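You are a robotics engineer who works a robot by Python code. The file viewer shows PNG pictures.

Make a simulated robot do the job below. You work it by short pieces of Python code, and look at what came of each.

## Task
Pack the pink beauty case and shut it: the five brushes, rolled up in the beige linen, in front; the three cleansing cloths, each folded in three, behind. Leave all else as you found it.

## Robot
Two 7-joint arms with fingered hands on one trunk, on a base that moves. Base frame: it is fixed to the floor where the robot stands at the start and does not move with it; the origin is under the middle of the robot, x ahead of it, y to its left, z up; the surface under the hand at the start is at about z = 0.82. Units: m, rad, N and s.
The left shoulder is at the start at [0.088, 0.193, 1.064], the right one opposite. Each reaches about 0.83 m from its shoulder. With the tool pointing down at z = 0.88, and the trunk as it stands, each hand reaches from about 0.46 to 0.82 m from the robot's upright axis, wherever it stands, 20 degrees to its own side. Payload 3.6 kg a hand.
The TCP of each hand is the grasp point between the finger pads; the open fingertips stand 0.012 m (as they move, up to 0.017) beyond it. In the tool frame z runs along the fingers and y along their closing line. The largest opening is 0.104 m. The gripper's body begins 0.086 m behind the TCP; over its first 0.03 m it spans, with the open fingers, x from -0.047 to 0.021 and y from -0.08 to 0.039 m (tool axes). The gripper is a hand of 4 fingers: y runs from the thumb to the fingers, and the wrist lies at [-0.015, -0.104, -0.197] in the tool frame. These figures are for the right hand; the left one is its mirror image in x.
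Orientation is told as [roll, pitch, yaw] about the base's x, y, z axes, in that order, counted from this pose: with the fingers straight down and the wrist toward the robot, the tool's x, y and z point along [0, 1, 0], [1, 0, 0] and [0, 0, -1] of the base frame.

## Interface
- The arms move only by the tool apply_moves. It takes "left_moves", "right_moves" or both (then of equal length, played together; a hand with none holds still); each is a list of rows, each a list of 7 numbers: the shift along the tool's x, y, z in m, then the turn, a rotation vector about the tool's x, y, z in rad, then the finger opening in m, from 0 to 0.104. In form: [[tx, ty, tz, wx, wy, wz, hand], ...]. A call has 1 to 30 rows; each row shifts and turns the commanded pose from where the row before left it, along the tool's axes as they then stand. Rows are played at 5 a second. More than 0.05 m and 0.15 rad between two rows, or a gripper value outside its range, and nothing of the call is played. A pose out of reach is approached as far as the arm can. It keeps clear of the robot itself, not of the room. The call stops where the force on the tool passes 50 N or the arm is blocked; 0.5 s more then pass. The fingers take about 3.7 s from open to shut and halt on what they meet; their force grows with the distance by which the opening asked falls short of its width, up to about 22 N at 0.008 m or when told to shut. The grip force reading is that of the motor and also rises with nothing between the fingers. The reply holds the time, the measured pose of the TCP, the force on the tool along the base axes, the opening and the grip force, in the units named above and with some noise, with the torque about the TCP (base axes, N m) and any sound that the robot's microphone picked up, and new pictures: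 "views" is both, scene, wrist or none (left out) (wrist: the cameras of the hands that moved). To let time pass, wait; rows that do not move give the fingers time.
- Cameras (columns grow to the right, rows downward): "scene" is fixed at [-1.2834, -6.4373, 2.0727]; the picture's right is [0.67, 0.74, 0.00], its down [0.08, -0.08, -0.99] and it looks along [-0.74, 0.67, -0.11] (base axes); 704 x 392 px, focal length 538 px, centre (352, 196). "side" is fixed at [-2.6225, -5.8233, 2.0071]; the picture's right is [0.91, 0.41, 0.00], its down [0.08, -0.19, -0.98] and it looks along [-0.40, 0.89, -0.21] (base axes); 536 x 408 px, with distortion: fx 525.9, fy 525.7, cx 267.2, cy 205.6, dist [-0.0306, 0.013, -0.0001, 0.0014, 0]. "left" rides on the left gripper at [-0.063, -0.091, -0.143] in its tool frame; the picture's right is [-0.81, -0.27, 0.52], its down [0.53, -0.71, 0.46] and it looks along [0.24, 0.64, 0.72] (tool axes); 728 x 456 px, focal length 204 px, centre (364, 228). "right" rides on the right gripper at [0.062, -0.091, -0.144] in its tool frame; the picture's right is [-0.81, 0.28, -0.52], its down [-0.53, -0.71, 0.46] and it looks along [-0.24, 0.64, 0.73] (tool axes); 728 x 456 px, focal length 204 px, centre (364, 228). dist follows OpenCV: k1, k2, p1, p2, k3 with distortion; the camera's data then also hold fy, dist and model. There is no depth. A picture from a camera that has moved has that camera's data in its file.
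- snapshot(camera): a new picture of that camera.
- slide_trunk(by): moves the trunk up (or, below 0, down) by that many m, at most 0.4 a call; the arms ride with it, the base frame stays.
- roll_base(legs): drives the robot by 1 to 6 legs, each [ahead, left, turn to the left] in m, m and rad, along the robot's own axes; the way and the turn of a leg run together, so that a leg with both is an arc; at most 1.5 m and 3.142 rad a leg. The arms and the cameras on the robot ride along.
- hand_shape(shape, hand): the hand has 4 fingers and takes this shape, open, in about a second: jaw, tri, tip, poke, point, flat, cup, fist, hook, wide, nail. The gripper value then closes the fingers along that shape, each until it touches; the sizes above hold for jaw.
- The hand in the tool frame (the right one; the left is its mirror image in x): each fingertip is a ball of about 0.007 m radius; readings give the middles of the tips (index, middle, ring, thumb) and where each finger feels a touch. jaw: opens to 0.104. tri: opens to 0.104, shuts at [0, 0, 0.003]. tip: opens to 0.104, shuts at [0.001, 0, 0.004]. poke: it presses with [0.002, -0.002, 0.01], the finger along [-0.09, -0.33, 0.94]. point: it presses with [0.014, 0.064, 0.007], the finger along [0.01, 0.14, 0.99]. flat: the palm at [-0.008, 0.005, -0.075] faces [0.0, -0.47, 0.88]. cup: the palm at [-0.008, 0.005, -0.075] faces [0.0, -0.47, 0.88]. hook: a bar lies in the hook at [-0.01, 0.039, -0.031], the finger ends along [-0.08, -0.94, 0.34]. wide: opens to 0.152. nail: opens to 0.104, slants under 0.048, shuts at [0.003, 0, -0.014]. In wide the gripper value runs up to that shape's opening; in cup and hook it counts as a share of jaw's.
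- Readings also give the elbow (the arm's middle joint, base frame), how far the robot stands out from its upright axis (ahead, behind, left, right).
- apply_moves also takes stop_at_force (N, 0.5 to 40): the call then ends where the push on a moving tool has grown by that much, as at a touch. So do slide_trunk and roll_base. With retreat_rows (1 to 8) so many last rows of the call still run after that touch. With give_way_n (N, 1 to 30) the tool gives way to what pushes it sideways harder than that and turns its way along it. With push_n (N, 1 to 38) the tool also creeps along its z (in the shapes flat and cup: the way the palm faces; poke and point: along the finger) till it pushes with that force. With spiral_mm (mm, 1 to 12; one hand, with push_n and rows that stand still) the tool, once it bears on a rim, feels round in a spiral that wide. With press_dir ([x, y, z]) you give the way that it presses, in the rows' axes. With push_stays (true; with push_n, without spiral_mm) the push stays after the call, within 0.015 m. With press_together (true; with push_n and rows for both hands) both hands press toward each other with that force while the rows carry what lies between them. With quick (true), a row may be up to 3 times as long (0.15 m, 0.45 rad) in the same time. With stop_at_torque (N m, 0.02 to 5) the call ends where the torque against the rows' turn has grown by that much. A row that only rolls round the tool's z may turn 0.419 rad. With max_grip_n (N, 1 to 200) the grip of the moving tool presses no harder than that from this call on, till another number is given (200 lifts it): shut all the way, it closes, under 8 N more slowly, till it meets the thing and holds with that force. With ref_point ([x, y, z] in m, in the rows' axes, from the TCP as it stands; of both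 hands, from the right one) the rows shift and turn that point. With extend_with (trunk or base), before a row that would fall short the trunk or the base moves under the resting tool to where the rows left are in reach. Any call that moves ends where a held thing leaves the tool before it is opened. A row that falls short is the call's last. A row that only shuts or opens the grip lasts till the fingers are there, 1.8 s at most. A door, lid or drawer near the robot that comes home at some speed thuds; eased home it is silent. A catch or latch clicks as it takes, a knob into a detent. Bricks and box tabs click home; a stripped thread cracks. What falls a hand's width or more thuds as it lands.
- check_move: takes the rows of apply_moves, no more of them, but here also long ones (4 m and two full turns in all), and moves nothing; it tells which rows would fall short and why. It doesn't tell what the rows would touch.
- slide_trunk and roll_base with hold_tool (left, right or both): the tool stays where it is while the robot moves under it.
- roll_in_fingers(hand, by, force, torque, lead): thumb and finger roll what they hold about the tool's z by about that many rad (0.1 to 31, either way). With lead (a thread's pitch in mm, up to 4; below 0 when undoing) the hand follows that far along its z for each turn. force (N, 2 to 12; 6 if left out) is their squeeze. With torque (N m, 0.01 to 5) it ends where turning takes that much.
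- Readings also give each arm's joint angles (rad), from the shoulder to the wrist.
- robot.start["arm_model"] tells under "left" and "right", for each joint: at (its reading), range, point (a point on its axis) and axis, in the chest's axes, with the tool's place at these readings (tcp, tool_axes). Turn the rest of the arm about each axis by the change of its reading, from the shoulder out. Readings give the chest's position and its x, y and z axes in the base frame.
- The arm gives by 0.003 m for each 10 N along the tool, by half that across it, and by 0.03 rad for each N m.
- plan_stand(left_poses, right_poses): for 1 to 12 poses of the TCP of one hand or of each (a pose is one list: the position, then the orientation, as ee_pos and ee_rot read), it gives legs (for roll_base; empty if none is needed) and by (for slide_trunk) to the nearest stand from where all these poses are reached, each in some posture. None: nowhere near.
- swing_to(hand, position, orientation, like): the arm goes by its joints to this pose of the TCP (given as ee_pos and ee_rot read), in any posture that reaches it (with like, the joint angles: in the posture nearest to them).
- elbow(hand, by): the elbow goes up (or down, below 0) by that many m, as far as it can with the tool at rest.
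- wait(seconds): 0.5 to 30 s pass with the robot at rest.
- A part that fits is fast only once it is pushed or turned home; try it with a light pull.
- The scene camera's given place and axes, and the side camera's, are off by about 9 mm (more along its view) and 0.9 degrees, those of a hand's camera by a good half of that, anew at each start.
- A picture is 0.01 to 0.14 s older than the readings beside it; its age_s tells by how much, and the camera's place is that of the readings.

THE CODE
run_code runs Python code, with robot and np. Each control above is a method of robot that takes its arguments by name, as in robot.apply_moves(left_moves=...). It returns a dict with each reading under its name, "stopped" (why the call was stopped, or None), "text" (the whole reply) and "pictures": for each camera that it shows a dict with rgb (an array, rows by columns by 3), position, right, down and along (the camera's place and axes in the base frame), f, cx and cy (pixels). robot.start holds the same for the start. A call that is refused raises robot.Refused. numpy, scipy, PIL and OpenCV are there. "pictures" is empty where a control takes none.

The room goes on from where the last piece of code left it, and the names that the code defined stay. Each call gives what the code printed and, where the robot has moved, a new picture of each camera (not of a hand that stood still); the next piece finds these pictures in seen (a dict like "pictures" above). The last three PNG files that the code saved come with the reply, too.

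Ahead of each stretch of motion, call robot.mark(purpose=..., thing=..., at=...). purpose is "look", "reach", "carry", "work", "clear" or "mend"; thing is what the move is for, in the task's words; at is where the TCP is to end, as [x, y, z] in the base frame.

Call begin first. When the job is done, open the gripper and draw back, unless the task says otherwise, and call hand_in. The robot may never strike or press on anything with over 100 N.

Request:
begin()

```text
The code runs in /workdir/runs/start0.
time_s: 0.0
left_ee_pos: [0.4447, -0.0118, 1.2714]
left_ee_rot: [-0.002, 0.0, 0.0]
left_wrist_force: [0.0, 0.0, 0.0]
left_moment: [0.0, 0.0, 0.0]
left_gripper_width: 0.1037
left_grasp_force: 0.0
left_shape: jaw
left_fingertips: [[-0.0058, 0.0587, 0.003], [0.0115, 0.0592, 0.0038], [0.0282, 0.0597, 0.0002], [0.0, -0.0592, 0.002]]
left_joint angles: [2.943, 0.195, -1.171, 1.3, 1.576, -2.009, 1.131]
left_elbow: [0.304, 0.227, 1.288]
right_ee_pos: [0.3409, -0.4872, 1.2033]
right_ee_rot: [-0.007, -0.002, -0.002]
right_wrist_force: [0.0, 0.0, 0.0]
right_moment: [0.0, 0.0, 0.0]
right_gripper_width: 0.1037
right_grasp_force: 0.1
right_shape: jaw
right_fingertips: [[0.0063, 0.0579, 0.0031], [-0.0109, 0.0586, 0.0042], [-0.0282, 0.0588, -0.0001], [0.0001, -0.0597, 0.0016]]
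right_joint angles: [1.194, 2.014, 0.148, 1.496, 2.002, -1.679, -0.009]
right_elbow: [0.035, -0.473, 1.194]
trunk travel left (down, up): [-0.293, 0.243]
robot x, y, heading: [-0.0013, 0.0012, 0.0]
stands out: [0.52, 0.28, 0.3, 0.56]
chest position: [0.0714, -0.0, 1.0751]
chest axes: [[0.823, 0.0, -0.568], [0.0, 1.0, 0.0], [0.568, 0.0, 0.823]]
at 0 s; pictures: scene, right, left, side
```

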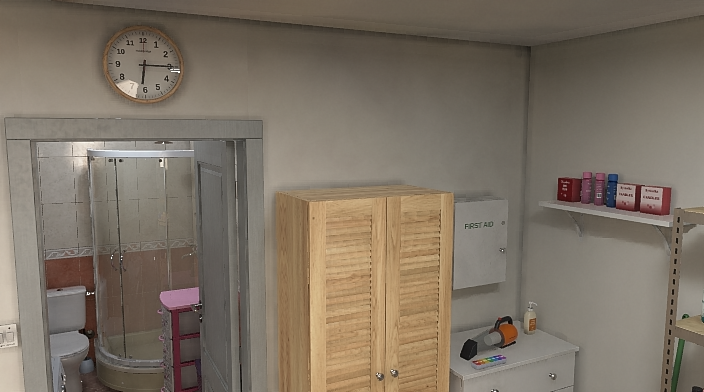

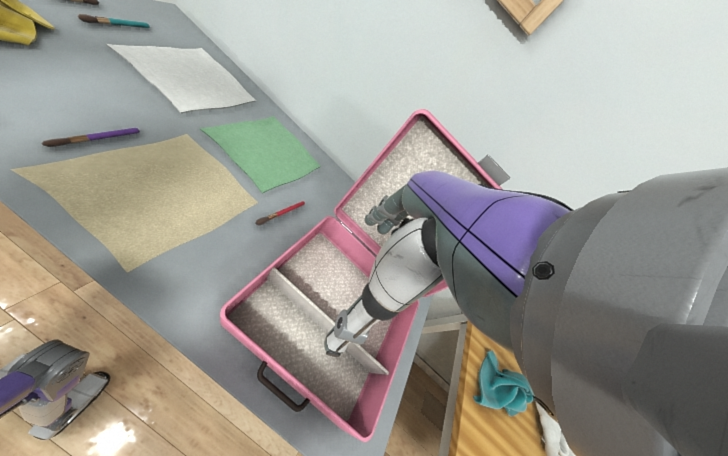

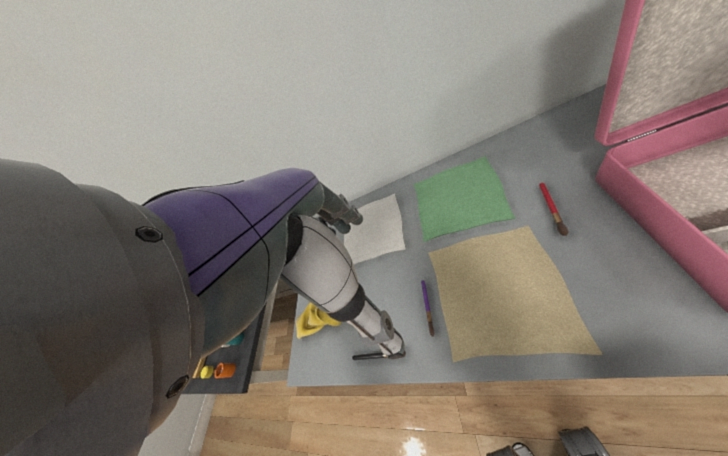

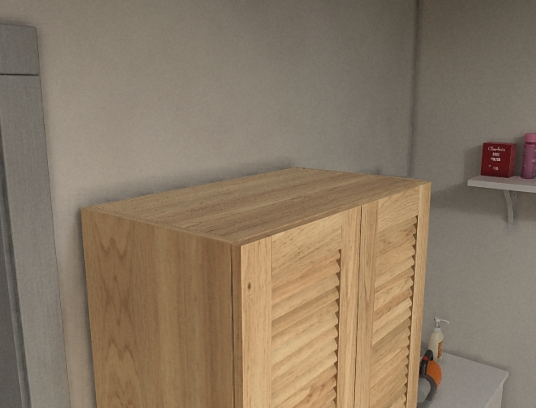

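```python
import numpy as np, cv2, json
from PIL import Image
print(robot.start.keys())
for k,v in robot.start['pictures'].items():
    print(k,{a:(b if a!='rgb' else b.shape) for a,b in v.items()})
print(robot.start['text'])
print(json.dumps(robot.start['arm_model']))
P0=robot.start['pictures']
def save(a,name,s=1):
    a=np.asarray(a)
    if s!=1: a=cv2.resize(a,None,fx=s,fy=s,interpolation=cv2.INTER_CUBIC)
    Image.fromarray(a).save(name)
save(P0['left']['rgb'],'l.png',2);save(P0['right']['rgb'],'r.png',2)
```

```text
dict_keys(['stopped', 'text', 'time_s', 'left_ee_pos', 'left_ee_rot', 'left_wrist_force', 'left_moment', 'left_gripper_width', 'left_grasp_force', 'left_shape', 'left_fingertips', 'left_joint angles', 'left_elbow', 'right_ee_pos', 'right_ee_rot', 'right_wrist_force', 'right_moment', 'right_gripper_width', 'right_grasp_force', 'right_shape', 'right_fingertips', 'right_joint angles', 'right_elbow', 'trunk travel left (down, up)', 'robot x, y, heading', 'stands out', 'chest position', 'chest axes', 'pictures', 'arm_model'])
scene {'position': array([-1.2834, -6.4373,  2.0727]), 'right': array([0.6714, 0.7411, 0.    ]), 'down': array([ 0.0847, -0.0767, -0.9935]), 'along': array([-0.7363,  0.667 , -0.1142]), 'f': 538.5, 'cx': 352.0, 'cy': 196.0, 'age_s': 0.083, 'rgb': (392, 704, 3)}
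right {'position': array([ 0.2508, -0.4243,  1.3459]), 'right': array([ 0.2734, -0.8077,  0.5224]), 'down': array([-0.7129, -0.5348, -0.4537]), 'along': array([ 0.6459, -0.2484, -0.722 ]), 'f': 204.5, 'cx': 364.0, 'cy': 228.0, 'age_s': 0.028, 'rgb': (456, 728, 3)}
left {'position': array([ 0.3532, -0.0748,  1.4147]), 'right': array([-0.2735, -0.8109, -0.5174]), 'down': array([-0.7137,  0.5317, -0.456 ]), 'along': array([ 0.6449,  0.2445, -0.7241]), 'f': 204.5, 'cx': 364.0, 'cy': 228.0, 'age_s': 0.032, 'rgb': (456, 728, 3)}
side {'position': array([-2.6225, -5.8233,  2.0071]), 'right': array([0.9141, 0.4055, 0.    ]), 'down': array([ 0.0834, -0.188 , -0.9786]), 'along': array([-0.3968,  0.8946, -0.2057]), 'f': 525.9, 'cx': 267.2, 'cy': 205.6, 'fy': 525.7, 'dist': array([-0.0306,  0.013 , -0.0001,  0.0014,  0.    ]), 'model': 'radial', 'age_s': 0.057, 'rgb': (408, 536, 3)}
time_s: 0.0
left_ee_pos: [0.4447, -0.0118, 1.2714]
left_ee_rot: [-0.002, 0.0, 0.0]
left_wrist_force: [0.0, 0.0, 0.0]
left_moment: [0.0, 0.0, 0.0]
left_gripper_width: 0.1037
left_grasp_force: 0.0
left_shape: jaw
left_fingertips: [[-0.0058, 0.0587, 0.003], [0.0115, 0.0592, 0.0038], [0.0282, 0.0597, 0.0002], [0.0, -0.0592, 0.002]]
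left_joint angles: [2.943, 0.195, -1.171, 1.3, 1.576, -2.009, 1.131]
left_elbow: [0.304, 0.227, 1.288]
right_ee_pos: [0.3409, -0.4872, 1.2033]
right_ee_rot: [-0.007, -0.002, -0.002]
right_wrist_force: [0.0, 0.0, 0.0]
right_moment: [0.0, 0.0, 0.0]
right_gripper_width: 0.1037
right_grasp_force: 0.1
right_shape: jaw
right_fingertips: [[0.0063, 0.0579, 0.0031], [-0.0109, 0.0586, 0.0042], [-0.0282, 0.0588, -0.0001], [0.0001, -0.0597, 0.0016]]
right_joint angles: [1.194, 2.014, 0.148, 1.496, 2.002, -1.679, -0.009]
right_elbow: [0.035, -0.473, 1.194]
trunk travel left (down, up): [-0.293, 0.243]
robot x, y, heading: [-0.0013, 0.0012, 0.0]
stands out: [0.52, 0.28, 0.3, 0.56]
chest position: [0.0714, -0.0, 1.0751]
chest axes: [[0.823, 0.0, -0.568], [0.0, 1.0, 0.0], [0.568, 0.0, 0.823]]
{"left": {"at": [2.94175, 0.1946, -1.17042, 1.2994, 1.57586, -2.00957, 1.13115], "range": [[-1.15192, 2.96706], [-0.40143, 2.56563], [-2.56563, 2.56563], [0.03491, 2.51327], [-2.86234, 2.86234], [-2.00713, 2.00713], [-3.00197, 3.00197]], "point": [[0.02, 0.1246, 0.0], [0.02, 0.1926, 0.0], [0.0382, 0.2107, 0.09], [0.0706, 0.2266, 0.3074], [0.0528, 0.1637, 0.3785], [-0.0023, 0.0033, 0.4765], [0.0499, 0.0033, 0.4592]], "axis": [[0.0, -1.0, 0.0], [-0.9801, 0.0, 0.1984], [-0.1947, -0.1934, -0.9616], [0.9176, -0.3824, -0.1089], [0.2818, 0.8186, -0.5004], [-0.285, -0.4266, -0.8584], [-0.9491, 0.0003, 0.315]], "slides": [false, false, false, false, false, false, false], "tcp": [0.1957, -0.0118, 0.3736], "tool_axes": [[-0.0001, 1.0, -0.0012], [0.8228, 0.0007, 0.5684], [0.5684, -0.0009, -0.8228]]}, "right": {"at": [1.1945, 2.01341, 0.14748, 1.49505, 2.00154, -1.6797, -0.0089], "range": [[-1.15192, 2.96706], [-0.40143, 2.56563], [-2.56563, 2.56563], [0.03491, 2.51327], [-2.86234, 2.86234], [-2.00713, 2.00713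], [-3.00197, 3.00197]], "point": [[0.02, -0.1246, 0.0], [0.02, -0.1926, 0.0], [-0.0173, -0.2772, 0.0147], [-0.0973, -0.4727, 0.0774], [-0.0901, -0.4996, 0.1699], [-0.0492, -0.5008, 0.3614], [0.003, -0.5011, 0.3441]], "axis": [[0.0, -1.0, 0.0], [-0.3675, 0.0, -0.93], [-0.3983, -0.9036, 0.1574], [-0.8853, 0.4236, 0.1918], [0.2091, -0.0056, 0.9779], [-0.0078, -1.0, -0.0041], [0.9493, -0.0061, -0.3142]], "slides": [false, false, false, false, false, false, false], "tcp": [0.149, -0.4872, 0.2586], "tool_axes": [[0.005, 1.0, -0.0044], [0.8223, -0.0016, 0.5691], [0.569, -0.0064, -0.8223]]}}
at 0 s; pictures: l.png, r.png
```

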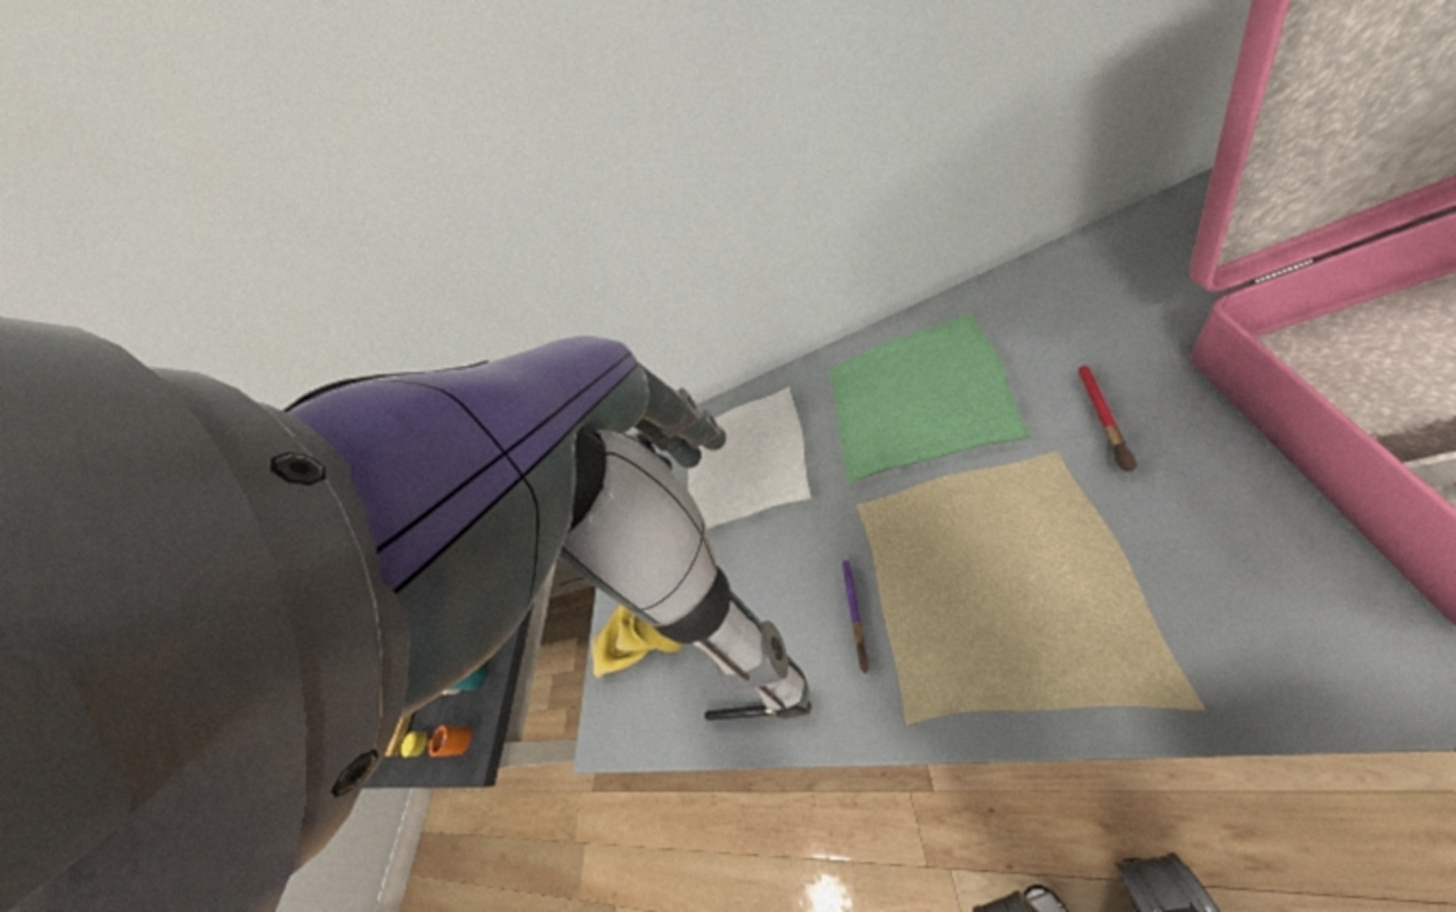

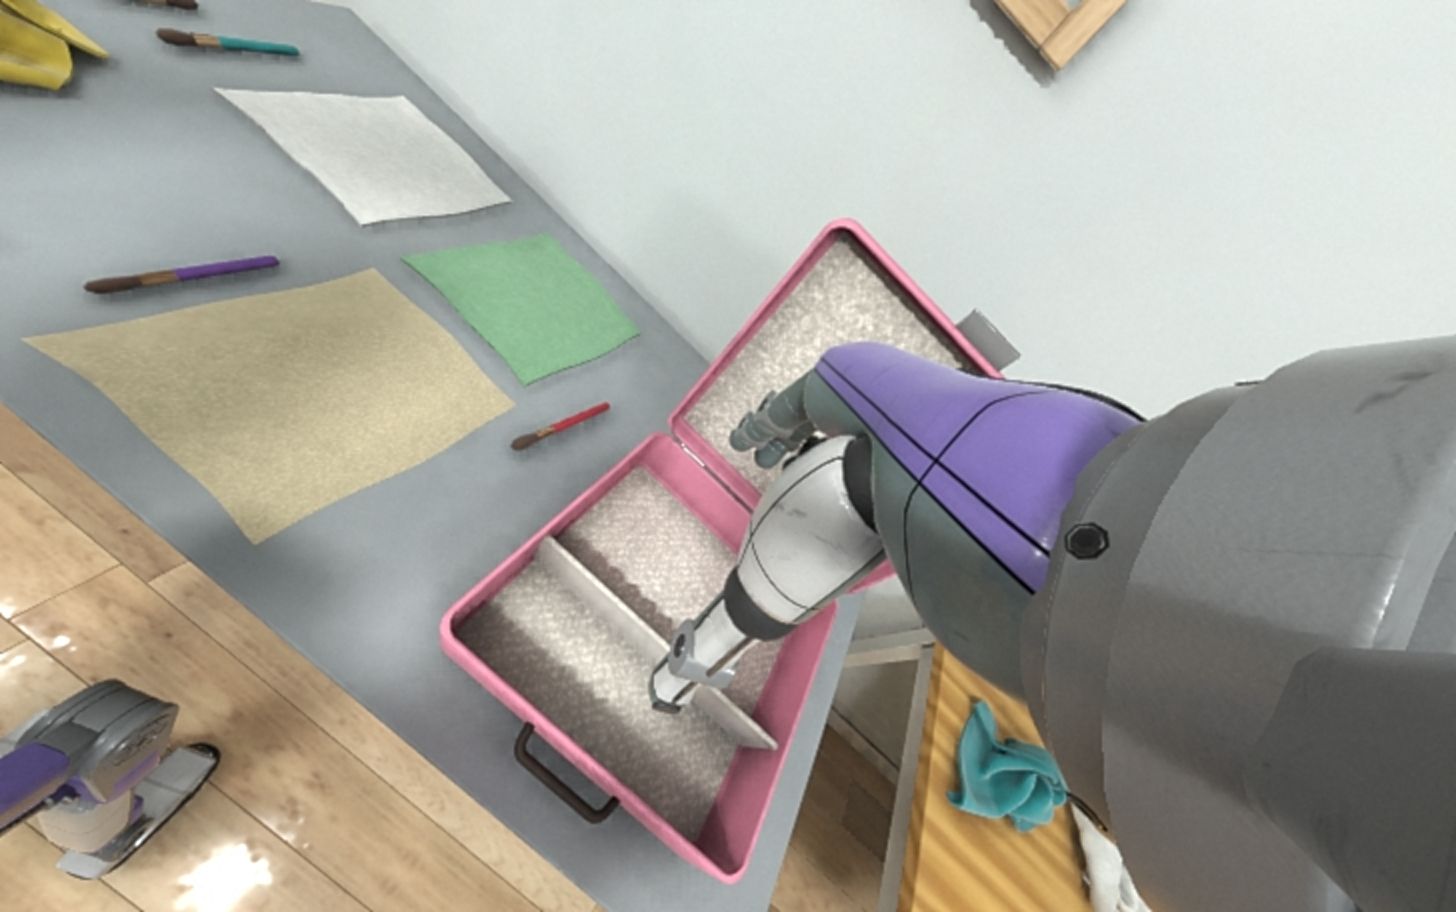

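```python
from scipy.spatial.transform import Rotation as Rot
def ray(p,u,v):
    d=np.array(p['along'])+np.array(p['right'])*(u-p['cx'])/p['f']+np.array(p['down'])*(v-p['cy'])/p['f']
    return np.array(p['position'],float),d/np.linalg.norm(d)
def onz(p,u,v,z):
    o,d=ray(p,u,v); return o+d*(z-o[2])/d[2]
def proj(p,X):
    X=np.asarray(X,float)-p['position']
    zz=X@p['along']
    return np.stack([p['cx']+p['f']*(X@p['right'])/zz,p['cy']+p['f']*(X@p['down'])/zz],-1)
def tri(*obs):
    A=np.zeros((3,3));b=np.zeros(3);rs=[]
    for p,u,v in obs:
        o,d=ray(p,u,v);M=np.eye(3)-np.outer(d,d);A+=M;b+=M@o;rs.append((o,M))
    X=np.linalg.solve(A,b)
    return X,[float(np.linalg.norm(M@(X-o))) for o,M in rs]
def ortho(p,z,xr,yr,res=0.001,grid=0.05):
    xs=np.arange(xr[1],xr[0],-res);ys=np.arange(yr[1],yr[0],-res)
    X,Y=np.meshgrid(xs,ys,indexing='ij')
    W=np.stack([X,Y,np.full_like(X,z)],-1)
    uv=proj(p,W).astype(np.float32)
    uv[((W-p['position'])@p['along'])<0.01]=-100
    im=cv2.remap(np.ascontiguousarray(p['rgb']),uv[...,0]-0.5,uv[...,1]-0.5,cv2.INTER_CUBIC)
    if grid:
        ov=im.copy()
        for x in np.arange(np.ceil(xr[0]/grid)*grid,xr[1],grid):
            r=int(round((xr[1]-x)/res));cv2.line(ov,(0,r),(im.shape[1],r),(0,0,255),1)
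        for y in np.arange(np.ceil(yr[0]/grid)*grid,yr[1],grid):
            c=int(round((yr[1]-y)/res));cv2.line(ov,(c,0),(c,im.shape[0]),(0,0,255),1)
        im=cv2.addWeighted(im,0.75,ov,0.25,0)
        for x in np.arange(np.ceil(xr[0]/grid)*grid,xr[1],grid):
            r=int(round((xr[1]-x)/res));cv2.putText(im,'%.2f'%x,(2,r-2),0,0.4,(255,255,0),1)
        for y in np.arange(np.ceil(yr[0]/grid)*grid,yr[1],grid):
            c=int(round((yr[1]-y)/res));cv2.putText(im,'%.2f'%y,(c-14,12),0,0.35,(255,255,0),1)
    return im
L,R=P0['left'],P0['right']
pairs={'lin_farL':((858,506),(375,268)),'lin_farR':((1058,453),(515,404)),'lin_nearR':((1204,710),(255,545)),'lin_nearL':((906,724),(22,341)),
'g_nL':((850,484),(402,258)),'g_fL':((829,368),(549,234)),'g_fR':((972,315),(640,334)),'g_nR':((1028,436),(526,384)),
'w_fR':((790,388),(511,201)),'w_nR':((811,498),(361,225)),'red_end':((1083,368),(608,406)),'red_tip':((1130,469),(513,446)),'pur_end':((846,562),(278,261)),'pur_tip':((865,671),(86,288)),
'case_farL':((1218,303),(658,436))}
for k,(a,b) in pairs.items():
    X,e=tri((L,a[0]/2,a[1]/2),(R,b[0]/2,b[1]/2));print(k,X.round(3),np.round(e,4))
save(ortho(L,0.82,(0.15,0.95),(-0.8,0.8),0.001),'ol.png');save(ortho(R,0.82,(0.15,0.95),(-0.8,0.8),0.001),'or.png')
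```

```text
lin_farL [ 0.654 -0.043  0.816] [0.002 0.002]
lin_farR [ 0.578 -0.29   0.826] [0.0026 0.0026]
lin_nearR [ 0.313 -0.212  0.818] [0.0029 0.0029]
lin_nearL [0.383 0.041 0.809] [0.0019 0.0019]
g_nL [ 0.691 -0.05   0.82 ] [0.0016 0.0016]
g_fL [ 0.929 -0.13   0.822] [0.0007 0.0007]
g_fR [ 0.846 -0.361  0.824] [0.0013 0.0013]
g_nR [ 0.618 -0.282  0.823] [0.0023 0.0023]
w_fR [ 0.944 -0.048  0.821] [0.0002 0.0002]
w_nR [0.706 0.017 0.816] [0.0001 0.0001]
red_end [ 0.662 -0.39   0.827] [0.0018 0.0018]
red_tip [ 0.52  -0.325  0.833] [0.0016 0.0016]
pur_end [0.585 0.014 0.817] [0.0016 0.0016]
pur_tip [0.447 0.057 0.82 ] [0.0011 0.0011]
case_farL [ 0.603 -0.471  0.911] [0.0017 0.0017]
at 0 s; pictures: ol.png, or.png
```

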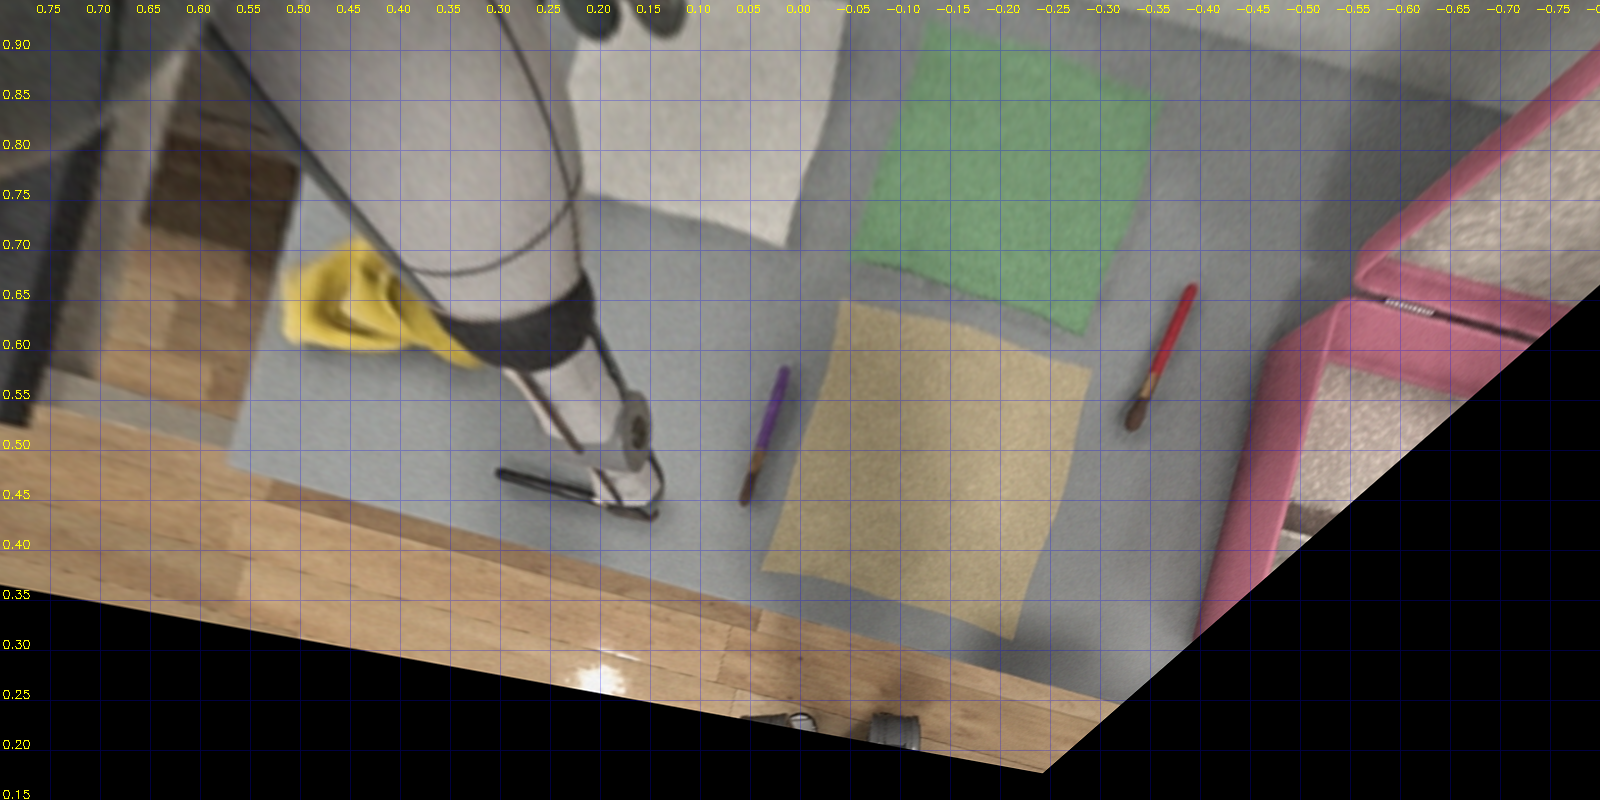

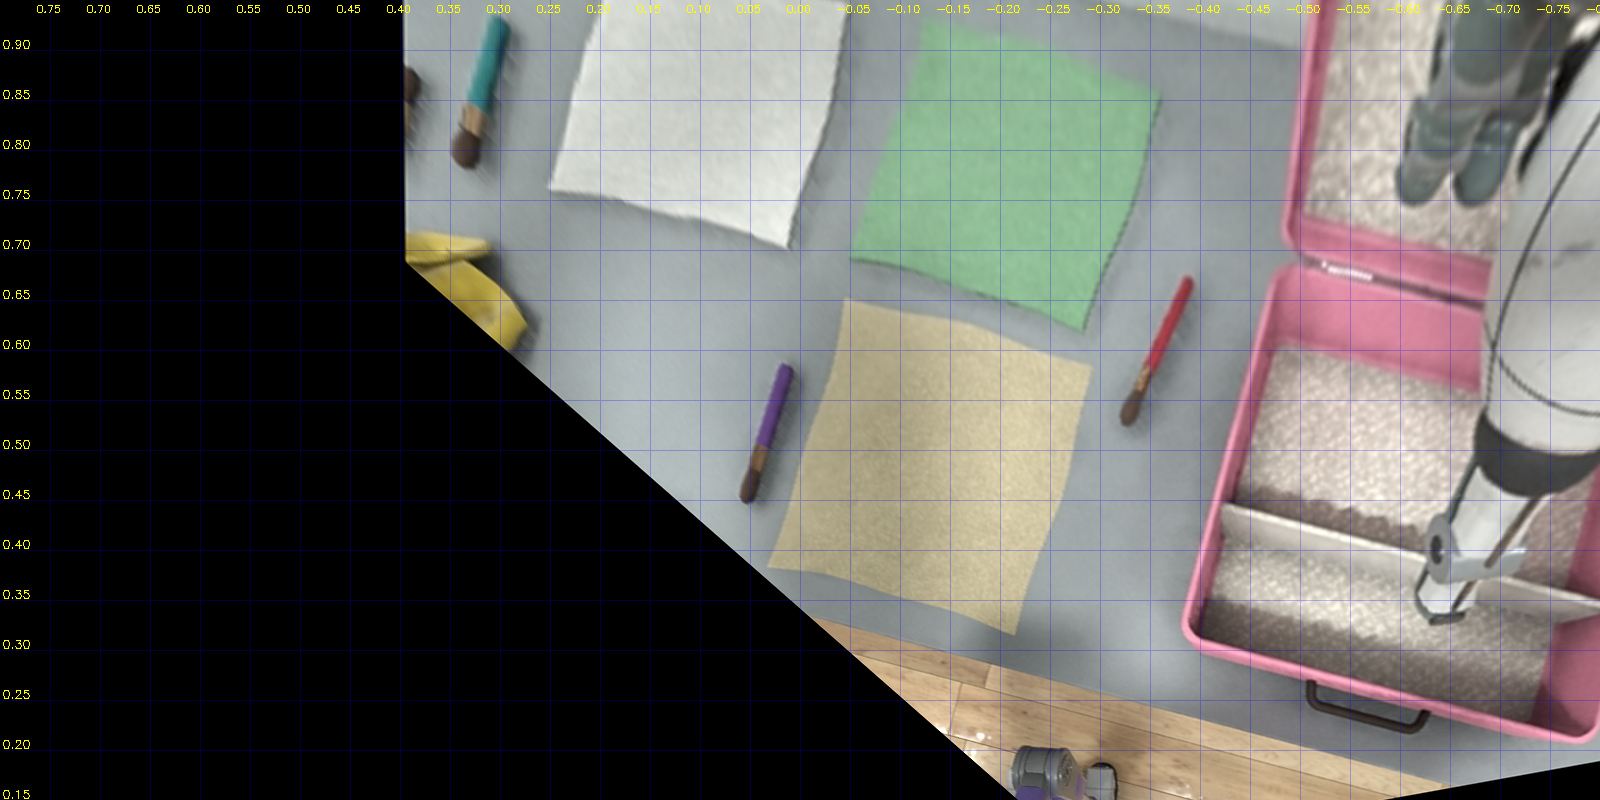

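```python
TH=np.radians(-15.1)
def Rz(a): return Rot.from_euler('z',a).as_matrix()
def toT(X): return np.asarray(X,float)@Rz(TH)       # base->table (u,v,z)
def toB(X): return np.asarray(X,float)@Rz(TH).T
for n,(u,v) in dict(rimFL=(658,436),rimNL=(441,628),rimNR=(735,882),divL=(549,538),divR=(777,748)).items():
    print(n,toT(onz(R,u/2,v/2,0.911)).round(3), toT(onz(R,u/2,v/2,0.89)).round(3))
for n,(u,v) in dict(floorFL=(640,468),floorNR=(698,842),divRb=(738,745)).items():
    print(n,toT(onz(R,u/2,v/2,0.828)).round(3))
for n,(u,v) in dict(tabL=(576,771),tabf=(1456,752),back=(1208,170),back2=(700,403)).items():
    print(n,toT(onz(L,u/2,v/2,0.82)).round(3))
for n,(u,v) in dict(tabf=(0,402),tabf2=(600,911),back=(350,10),back2=(710,362),right=(768,911),right2=(864,595)).items():
    print(n,toT(onz(R,u/2,v/2,0.82)).round(3))
save(L['rgb'][270:400,180:450],'a.png',5);save(R['rgb'][0:120,0:200],'b.png',6);save(R['rgb'][280:456,420:620],'c.png',5)
for u in (0.45,0.6,0.75,0.9):
  for pit in (0,-0.5):
    pl=list(toB([u,0.09,0.83]))+[0,pit,TH]; pr=list(toB([u,-0.09,0.83]))+[0,pit,TH]
    r=robot.plan_stand(left_poses=[pl],right_poses=[pr]); print(u,pit,r['text'] if r else r)
```

```text
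rimFL [ 0.702 -0.298  0.911] [ 0.719 -0.296  0.89 ]
rimNL [ 0.395 -0.3    0.911] [ 0.397 -0.298  0.89 ]
rimNR [ 0.398 -0.643  0.911] [ 0.401 -0.658  0.89 ]
divL [ 0.507 -0.303  0.911] [ 0.515 -0.302  0.89 ]
divR [ 0.509 -0.635  0.911] [ 0.516 -0.649  0.89 ]
floorFL [ 0.701 -0.307  0.828]
floorNR [ 0.412 -0.642  0.828]
divRb [ 0.51  -0.638  0.828]
tabL [0.321 0.676 0.82 ]
tabf [ 0.32  -0.245  0.82 ]
back [ 0.992 -0.466  0.82 ]
back2 [0.993 0.417 0.82 ]
tabf [0.325 0.079 0.82 ]
tabf2 [ 0.326 -0.583  0.82 ]
back [0.981 0.655 0.82 ]
back2 [ 1.004 -0.245  0.82 ]
right [ 0.408 -0.757  0.82 ]
right2 [ 0.846 -0.753  0.82 ]
0.45 0 legs: []
by: 0.1
0.45 -0.5 legs: []
by: 0.1
0.6 0 legs: []
by: 0.0
0.6 -0.5 legs: []
by: 0.0
0.75 0 legs: [[0.15, -0.075, 0.0]]
by: 0.0
0.75 -0.5 legs: [[0.075, -0.075, 0.0]]
by: 0.0
0.9 0 legs: [[0.225, -0.075, 0.0], [0.0, 0.0, -0.262]]
by: 0.0
0.9 -0.5 legs: [[0.225, -0.075, 0.0]]
by: 0.0
at 0 s; pictures: scene, side, a.png, b.png, c.png
```

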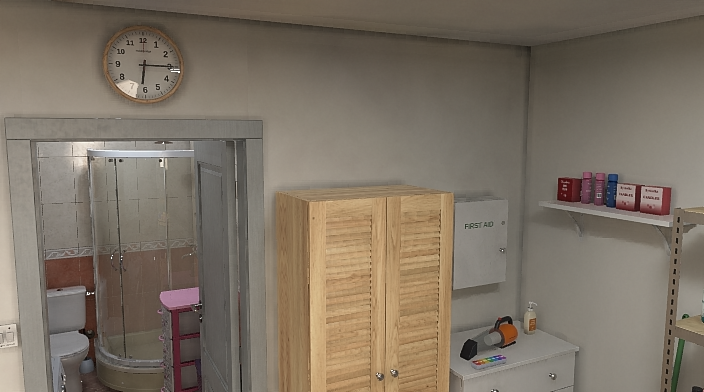

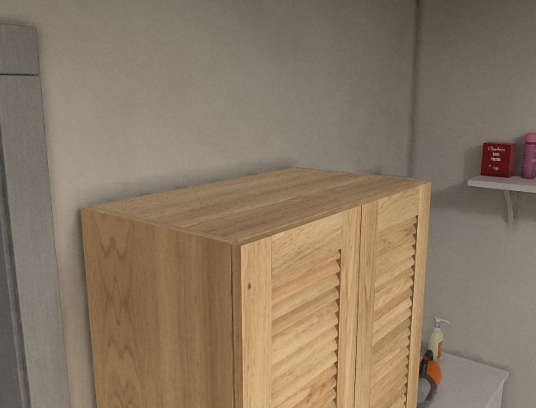

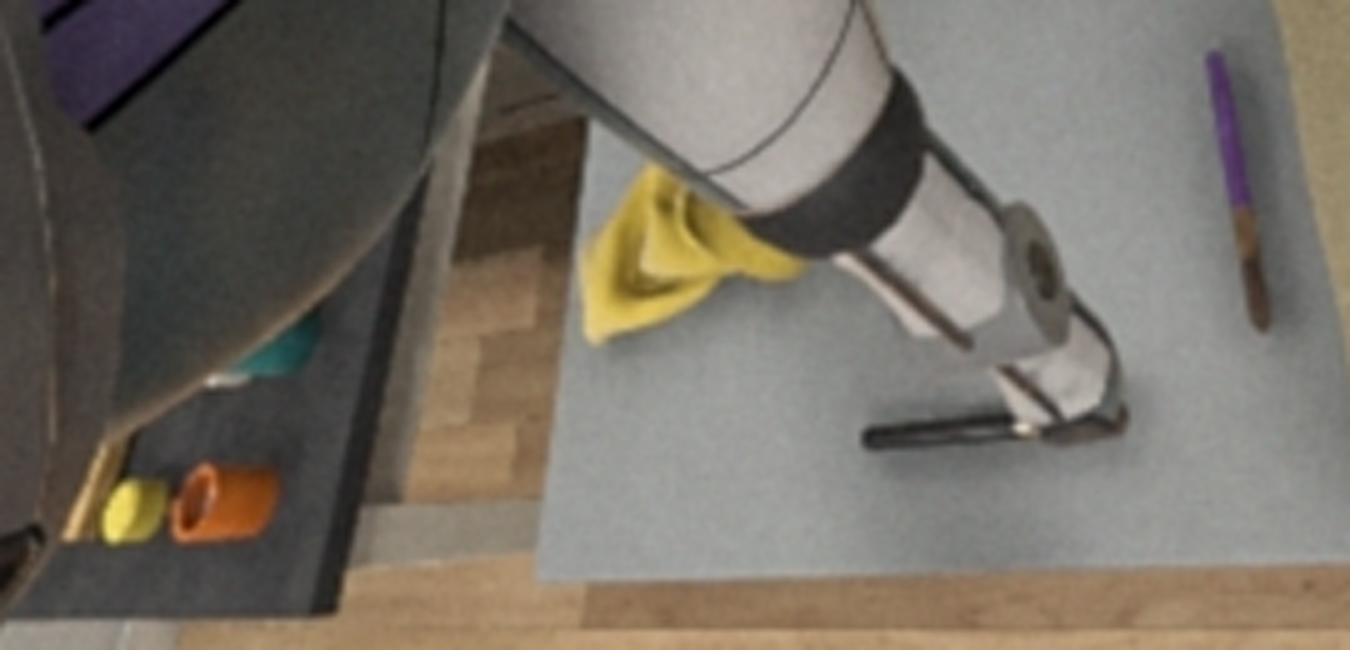

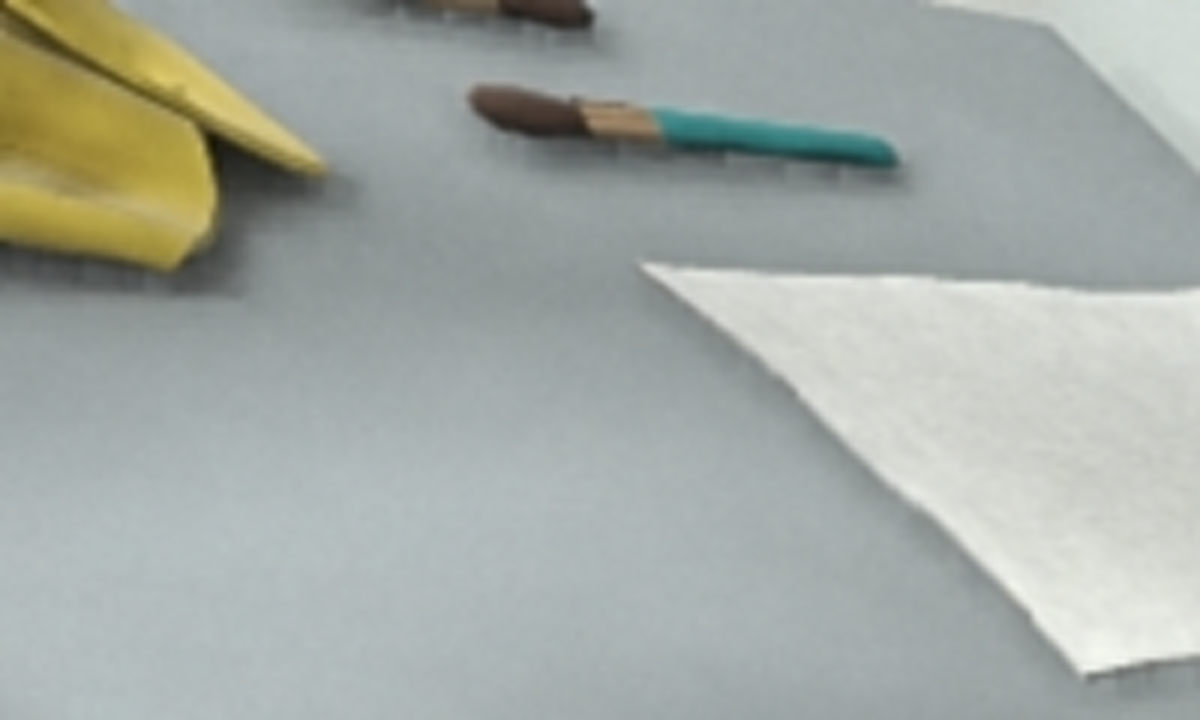

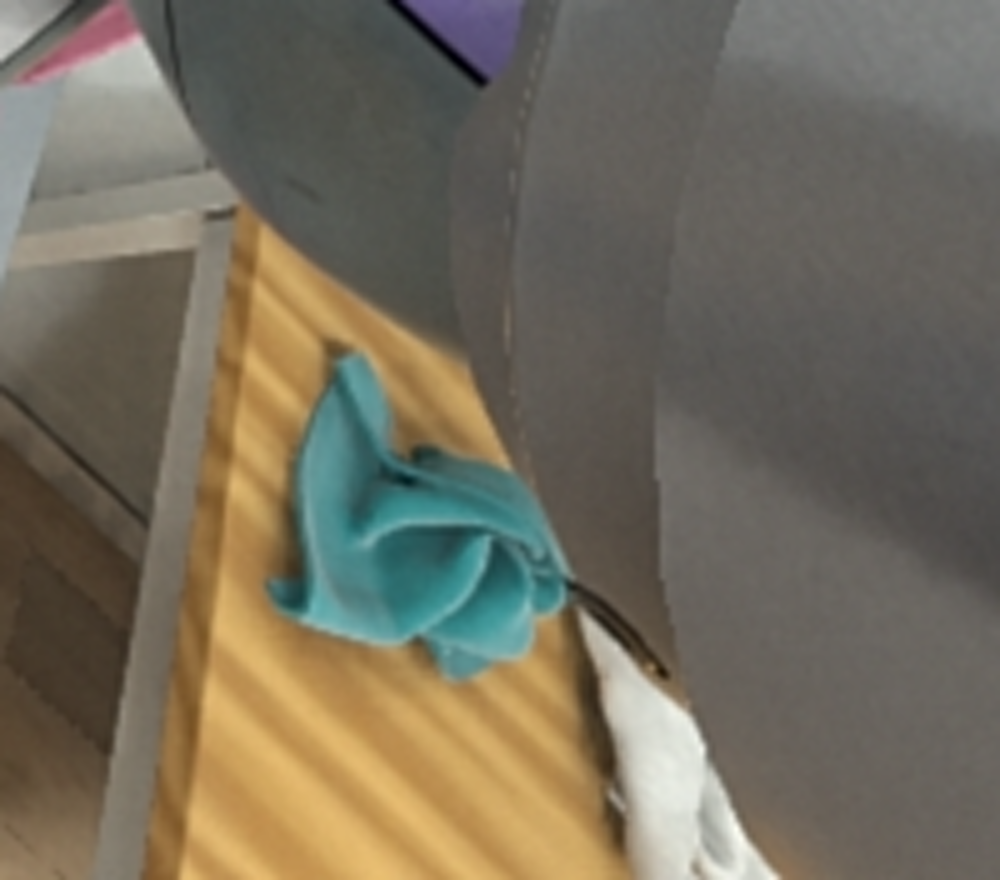

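```python
from scipy.optimize import least_squares
from scipy.spatial.transform import Slerp
AM=robot.start['arm_model']
R0=np.array([[0,1,0],[1,0,0],[0,0,-1.]]).T
def Rof(rpy): return Rot.from_euler('xyz',rpy).as_matrix()@R0
def rpyof(Rm): return Rot.from_matrix(Rm@R0.T).as_euler('xyz')
def fk(h,q):
    m=AM[h];T=np.eye(3);t=np.zeros(3);pts=[]
    for i in range(7):
        a=np.array(m['axis'][i]);a=a/np.linalg.norm(a);p=np.array(m['point'][i])
        pts.append(T@p+t)
        Ri=Rot.from_rotvec(a*(q[i]-m['at'][i])).as_matrix()
        t=T@(p-Ri@p)+t;T=T@Ri
    return T@np.array(m['tcp'])+t, T@np.array(m['tool_axes']).T, pts
S=robot.start
def chest(S): return np.array(S['chest position']),np.array(S['chest axes']).T
cp,cR=chest(S)
for h in('left','right'):
    p,Rm,pts=fk(h,S[h+'_joint angles']);print(cp+cR@p,rpyof(cR@Rm),[(cp+cR@x).round(3) for x in pts])
def ik(h,p,Rm,q0,ch,w=0.003):
    cp,cR=ch;pc=cR.T@(p-cp);Rc=cR.T@Rm;lim=np.array(AM[h]['range'])
    def f(q):
        a,b,_=fk(h,q);return np.r_[a-pc,0.2*Rot.from_matrix(b@Rc.T).as_rotvec(),w*(q-q0)]
    r=least_squares(f,np.clip(q0,lim[:,0]+.021,lim[:,1]-.021),bounds=(lim[:,0]+.02,lim[:,1]-.02),max_nfev=60)
    return r.x,np.linalg.norm(r.fun[:6])
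def TP(u,v,z,yaw=0,pitch=0,roll=0):
    "pose in table frame (deg): own-axis roll & pitch, then yaw"
    return toB([u,v,z]), Rz(TH)@Rot.from_euler('xyz',np.radians([roll,pitch,yaw])).as_matrix()@R0
def P6(P): return [float(x) for x in np.r_[P[0],rpyof(P[1])]]
def ps(l=None,r=None):
    k={}
    if l:k['left_poses']=[P6(x) for x in l]
    if r:k['right_poses']=[P6(x) for x in r]
    try:
        a=robot.plan_stand(**k);return a['text'].replace('\n',' ') if a else a
    except robot.Refused as e: return 'REF '+str(e)
z=0.833
place=TP(0.45,0,z)
for yaw in(90,-90):
    print(yaw,'teal',ps([TP(0.76,0.53,z,yaw)]),'|',ps([TP(0.76,0.53,z,yaw),place]))
    print(yaw,'purple',ps([TP(0.5,0.17,z,yaw)]),'|',ps([TP(0.5,0.17,z,yaw),place]))
    print(yaw,'red',ps(None,[TP(0.68,-0.19,z,yaw)]),'|',ps(None,[TP(0.68,-0.19,z,yaw),place]))
print('black',ps([TP(0.382,0.35,z)]),ps([TP(0.382,0.35,z),place]))
print('all',ps([TP(0.382,0.35,z),place,TP(0.76,0.53,z,90),TP(0.5,0.17,z,-90),TP(0.67,0.6,z,90)],[TP(0.68,-0.19,z,90),place]))
print('roll',ps([TP(0.37,0.09,z),TP(0.55,0.09,z)],[TP(0.37,-0.09,z),TP(0.45,0,z,0,-35),TP(0.5,0,z,0,55),TP(0.62,0,z,0,55)]))
```

```text
[ 0.44450309 -0.01174647  1.27174551] [-0.00069676 -0.0019381   0.00053811] [array([0.088, 0.125, 1.064]), array([0.088, 0.193, 1.064]), array([0.154, 0.211, 1.128]), array([0.304, 0.227, 1.288]), array([0.329, 0.164, 1.357]), array([0.34 , 0.003, 1.469]), array([0.373, 0.003, 1.425])]
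[ 0.34101959 -0.48685873  1.20343149] [-0.00736367 -0.00153684 -0.00072186] [array([ 0.088, -0.125,  1.064]), array([ 0.088, -0.193,  1.064]), array([ 0.066, -0.277,  1.097]), array([ 0.035, -0.473,  1.194]), array([ 0.094, -0.499,  1.266]), array([ 0.236, -0.5  ,  1.401]), array([ 0.269, -0.501,  1.357])]
90 teal legs: [[0.225, 0.0, 0.0], [0.0, 0.0, -0.262]] by: 0.0 | legs: [[0.225, 0.15, 0.0], [0.0, 0.0, -0.524]] by: 0.0
90 purple legs: [] by: 0.0 | legs: [] by: 0.0
90 red legs: [[0.075, -0.075, 0.0]] by: 0.0 | legs: [[0.075, -0.15, 0.0]] by: 0.0
-90 teal legs: [[0.3, 0.225, 0.0], [0.0, 0.0, -0.262]] by: 0.0 | legs: [[0.225, 0.225, 0.0], [0.0, 0.0, -0.524]] by: -0.1
-90 purple legs: [] by: 0.0 | legs: [] by: 0.0
-90 red legs: [[0.075, 0.0, 0.0]] by: 0.0 | legs: [[0.075, -0.15, 0.0]] by: 0.0
black legs: [] by: 0.0 legs: [] by: 0.0
all legs: [[0.225, -0.075, 0.0], [0.0, 0.0, -0.524]] by: 0.2
roll legs: [[0.075, -0.3, 0.0], [0.0, 0.0, 0.524]] by: 0.0
at 0 s; pictures: scene, side
```

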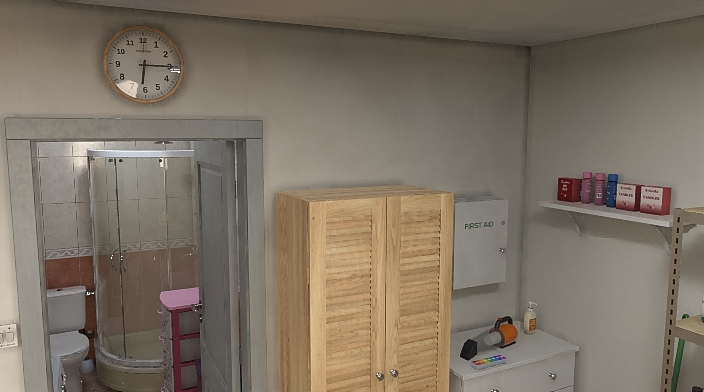

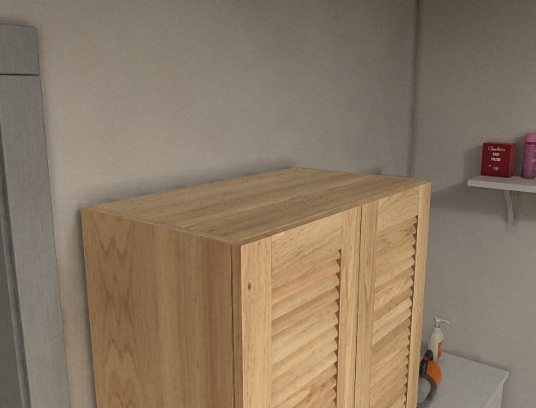

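```python
import time
ch0=chest(S)
seeds=[np.array(x) for x in ([1.0,0.5,0,1.5,0,0,0],[1.2,1.5,0.1,1.5,2.0,-1.2,0],[2.0,0.8,-0.8,1.3,1.5,-1.2,1.0],[1.2,1.5,-0.5,1.5,-1.5,1.0,0],[0.5,1.0,0.5,1.8,-1.5,1.0,0])]
def reach(h,p,Rm,ch):
    best=(None,9)
    for s in seeds:
        q,e=ik(h,p,Rm,s,ch,w=1e-4)
        if e<best[1]:best=(q,e)
        if e<1e-3:break
    return best
t=time.time()
for yaw,pit in((0,0),(0,-35),(0,50),(90,0),(-90,0)):
    print('left yaw',yaw,'pitch',pit,' y=0.6..-0.2')
    for x in np.arange(0.9,0.29,-0.1):
        print('%.1f'%x,''.join(' #' if reach('left',np.array([x,y,0.83]),Rof([0,np.radians(pit),np.radians(yaw)]),ch0)[1]<2e-3 else ' .' for y in np.arange(0.6,-0.21,-0.1)))
print(time.time()-t)
```

```text
left yaw 0 pitch 0  y=0.6..-0.2
0.9  . . . . . . . . .
0.8  . . . . . . . . .
0.7  . # # # # # # # .
0.6  # # # # # # # # #
0.5  # # # # # # # # #
0.4  # # # . . . # # #
0.3  # # # . . . . # #
left yaw 0 pitch -35  y=0.6..-0.2
0.9  . . . . . . . . .
0.8  . . # # # # # # .
0.7  . # # # # # # # #
0.6  # # # # # # # # #
0.5  # # # # # # # # #
0.4  # # # . . . # # #
0.3  # # # . . . . # #
left yaw 0 pitch 50  y=0.6..-0.2
0.9  . . . . . . . . .
0.8  . . . . . . . . .
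0.7  . . . . . . . . .
0.6  . . . . # # . . .
0.5  . # # # # # # # .
0.4  # # # # # # # # #
0.3  # # # # # # # # #
left yaw 90 pitch 0  y=0.6..-0.2
0.9  . . . . . . . . .
0.8  . . . . . . . . .
0.7  . . . # . . . . .
0.6  # # # # # # # . .
0.5  # # # # # # # # .
0.4  # # # # # # # # .
0.3  # # . . . # # # .
left yaw -90 pitch 0  y=0.6..-0.2
0.9  . . . . . . . . .
0.8  . . . . . . . . .
0.7  . . . . . . . . .
0.6  . . . # # # # # #
0.5  . # # # # # # # #
0.4  . # # # # # # # #
0.3  # # # # # . # # #
152.9483780860901
at 0 s; pictures: none, as the robot has not moved
```

```python
from scipy.interpolate import PchipInterpolator
def onplaneT(p,u,v,axis,val):
    o,d=ray(p,u,v);o=toT(o);d=toT(d);return o+d*(val-o[axis])/d[axis]
print('lid top left',onplaneT(R,843/2,220/2,1,-0.296),'lid hinge left',onplaneT(R,670/2,420/2,1,-0.296))
print('latch',[onplaneT(R,a/2,b/2,1,vv).round(3) for a,b,vv in((975,310,-0.445),(1020,355,-0.495),(957,327,-0.445))])
S=robot.start; LOG=[]; PICS=[]
def pose(h,s=None):
    s=s or S; return np.array(s[h+'_ee_pos']),Rof(s[h+'_ee_rot'])
def tinfo(h,s=None):
    p,Rm=pose(h,s);return np.r_[toT(p).round(4),np.degrees(rpyof(Rz(TH).T@Rm))[::-1].round(1)]
GR={'left':0.104,'right':0.104}
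def dense(P,wps,g0,smooth=True):
    pos=[P[0]]+[w[0][0] for w in wps];Rs=[P[1]]+[w[0][1] for w in wps];gs=[g0]
    for w in wps: gs.append(gs[-1] if w[1] is None else w[1])
    k=[0]
    for i in range(1,len(pos)):
        a=Rot.from_matrix(Rs[i-1].T@Rs[i]).magnitude()
        k.append(k[-1]+max(np.linalg.norm(pos[i]-pos[i-1]),a/3,1e-4))
    k=np.array(k);s=np.linspace(0,k[-1],600)
    pp=PchipInterpolator(k,toT(np.array(pos)))(s) if smooth and len(pos)>2 else np.stack([np.interp(s,k,toT(np.array(pos))[:,i]) for i in range(3)],1)
    return toB(pp),Slerp(k,Rot.from_matrix(np.array(Rs)))(s),np.interp(s,k,gs)
def cost(D,v,w):
    pp,rr,gg=D
    c=np.maximum(np.linalg.norm(np.diff(pp,axis=0),axis=1)/v,(rr[:-1].inv()*rr[1:]).magnitude()/w)
    c=np.maximum(c,np.abs(np.diff(gg))/0.008)
    return np.r_[0,np.cumsum(c+1e-9)]
def ease(n):
    vv=np.minimum(1,np.minimum(np.arange(1,n+1),np.arange(n,0,-1))/2.5);return np.cumsum(vv)
def mkrows(P,D,c,fr):
    pp,rr,gg=D;rows=[];p,Rm=P;idx=np.arange(len(c))
    for f in fr:
        x=np.interp(f*c[-1],c,idx);i=min(int(x),len(c)-2);a=x-i
        pn=pp[i]*(1-a)+pp[i+1]*a;Rn=(rr[i]*Rot.from_rotvec(a*(rr[i].inv()*rr[i+1]).as_rotvec())).as_matrix()
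        rows.append([float(x) for x in np.r_[Rm.T@(pn-p),Rot.from_matrix(Rm.T@Rn).as_rotvec(),np.clip(gg[i]*(1-a)+gg[i+1]*a,0,0.152)]]);p,Rm=pn,Rn
    return rows
def norm(wps):
    if isinstance(wps,tuple): wps=[wps]
    return [w if isinstance(w[0],tuple) else (w,None) for w in wps]
def plan(left=None,right=None,v=0.04,w=0.14,smooth=True,nmin=1,start=None):
    Ds={}
    for h,wp in(('left',left),('right',right)):
        if wp is None: continue
        P=start[h] if start else pose(h);D=dense(P,norm(wp),GR[h],smooth);Ds[h]=(P,D,cost(D,v,w))
    C=max(d[2][-1] for d in Ds.values());n=nmin
    while ease(n)[-1]<C:n+=1
    fr=ease(n)/ease(n)[-1]
    return {h+'_moves':mkrows(P,D,c,fr) for h,(P,D,c) in Ds.items()}
def show(s=None,hs=('left','right')):
    s=s or S
    for h in hs:
        print(h,'uvz,yaw,pitch,roll',tinfo(h,s).tolist(),'w',s[h+'_gripper_width'],'gf',s[h+'_grasp_force'],'F',toT(s[h+'_wrist_force']).round(1).tolist(),'q',s[h+'_joint angles'])
KNOWN=('time_s','left_','right_','trunk travel','robot x','stands out','chest ','at ')
def upd(r,quiet=False):
    global S
    S=r;LOG.append({k:v for k,v in r.items() if k!='pictures'})
    for c,p in r.get('pictures',{}).items():
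        if c in('left','right'): PICS.append((c,p,LOG[-1]))
    if r['stopped']:print('STOPPED:',r['stopped'])
    ex=[l for l in r['text'].split('\n') if not l.startswith(KNOWN) or 'touch' in l or 'feel' in l]
    if ex and not quiet:print('  ',' | '.join(ex))
    return r
def play(mv,**kw):
    n=len(next(iter(mv.values())));kw.setdefault('views','none')
    for i in range(0,n,30):
        part={k:v[i:i+30] for k,v in mv.items()}
        r=upd(robot.apply_moves(**part,**kw))
        for k,v in part.items():GR[k[:-6]]=v[-1][6]
        if r['stopped']:break
    return r
def go(left=None,right=None,v=0.04,w=0.14,smooth=True,nmin=1,**kw): return play(plan(left,right,v,w,smooth,nmin),**kw)
def chk(left=None,right=None,**kw):
    mv=plan(left,right,**kw);n=len(next(iter(mv.values())))
    if n>30: mv=plan(left,right,v=0.04*n/26,w=0.14*n/26)
    r=robot.check_move(**mv);print(n,'rows:',r['text']);return r
def mark(purpose,thing,P):
    robot.mark(purpose=purpose,thing=thing,at=[float(x) for x in (P[0] if isinstance(P,tuple) else P)])
def snap(h):
    r=robot.snapshot(camera=h);p=r['pictures'][h];PICS.append((h,p,{k:v for k,v in S.items() if k!='pictures'}));return p
for c in('left','right'):PICS.append((c,P0[c],{k:v for k,v in S.items() if k!='pictures'}))
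show()
for yaw in(-92,88):
    chk(left=[TP(0.5,0.17,0.95,yaw),TP(0.49,0.17,0.835,yaw)])
chk(right=[TP(0.62,-0.2,1.02,80),TP(0.655,-0.19,0.835,80)])
chk(right=[TP(0.62,-0.2,1.02,80,0,0),TP(0.655,-0.19,0.835,80,0,-15)])
chk(left=[TP(0.40,0.35,0.95,0),TP(0.382,0.35,0.835,0)])
chk(left=[TP(0.45,0.0,0.95,0),TP(0.43,0.0,0.835,0)])
chk(right=[TP(0.45,-0.1,1.05,0),TP(0.45,0.0,0.835,0)])
```

```text
lid top left [ 0.76225961 -0.296       1.23317437] lid hinge left [ 0.70917722 -0.296       0.94317109]
latch [array([ 0.826, -0.445,  1.247]), array([ 0.786, -0.495,  1.258]), array([ 0.812, -0.445,  1.229])]
left uvz,yaw,pitch,roll [0.4324, 0.1045, 1.2714, 15.1, 0.0, -0.1] w 0.1037 gf 0.0 F [0.0, 0.0, 0.0] q [2.943, 0.195, -1.171, 1.3, 1.576, -2.009, 1.131]
right uvz,yaw,pitch,roll [0.456, -0.3816, 1.2033, 15.0, -0.1, -0.4] w 0.1037 gf 0.1 F [0.0, 0.0, 0.0] q [1.194, 2.014, 0.148, 1.496, 2.002, -1.679, -0.009]
18 rows: every row is in reach
left fingertips at the last pose, as now bent (base frame): [[0.495, -0.017, 0.832], [0.511, -0.023, 0.831], [0.527, -0.028, 0.835], [0.535, 0.094, 0.833]]
14 rows: every row is in reach
left fingertips at the last pose, as now bent (base frame): [[0.54, 0.091, 0.832], [0.525, 0.097, 0.831], [0.509, 0.103, 0.835], [0.5, -0.019, 0.833]]
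15 rows: every row is in reach
right fingertips at the last pose, as now bent (base frame): [[0.602, -0.299, 0.832], [0.618, -0.305, 0.831], [0.633, -0.312, 0.835], [0.558, -0.407, 0.833]]
15 rows: every row is in reach
right fingertips at the last pose, as now bent (base frame): [[0.603, -0.299, 0.83], [0.618, -0.305, 0.834], [0.632, -0.312, 0.842], [0.558, -0.407, 0.833]]
16 rows: every row is in reach
left fingertips at the last pose, as now bent (base frame): [[0.515, 0.218, 0.832], [0.52, 0.234, 0.831], [0.525, 0.25, 0.835], [0.403, 0.254, 0.833]]
14 rows: every row is in reach
left fingertips at the last pose, as now bent (base frame): [[0.47, -0.132, 0.832], [0.475, -0.116, 0.831], [0.481, -0.1, 0.835], [0.359, -0.096, 0.833]]
16 rows: every row is in reach
right fingertips at the last pose, as now bent (base frame): [[0.492, -0.126, 0.832], [0.488, -0.143, 0.831], [0.484, -0.159, 0.835], [0.377, -0.102, 0.833]]
at 0 s; pictures: scene, side
```

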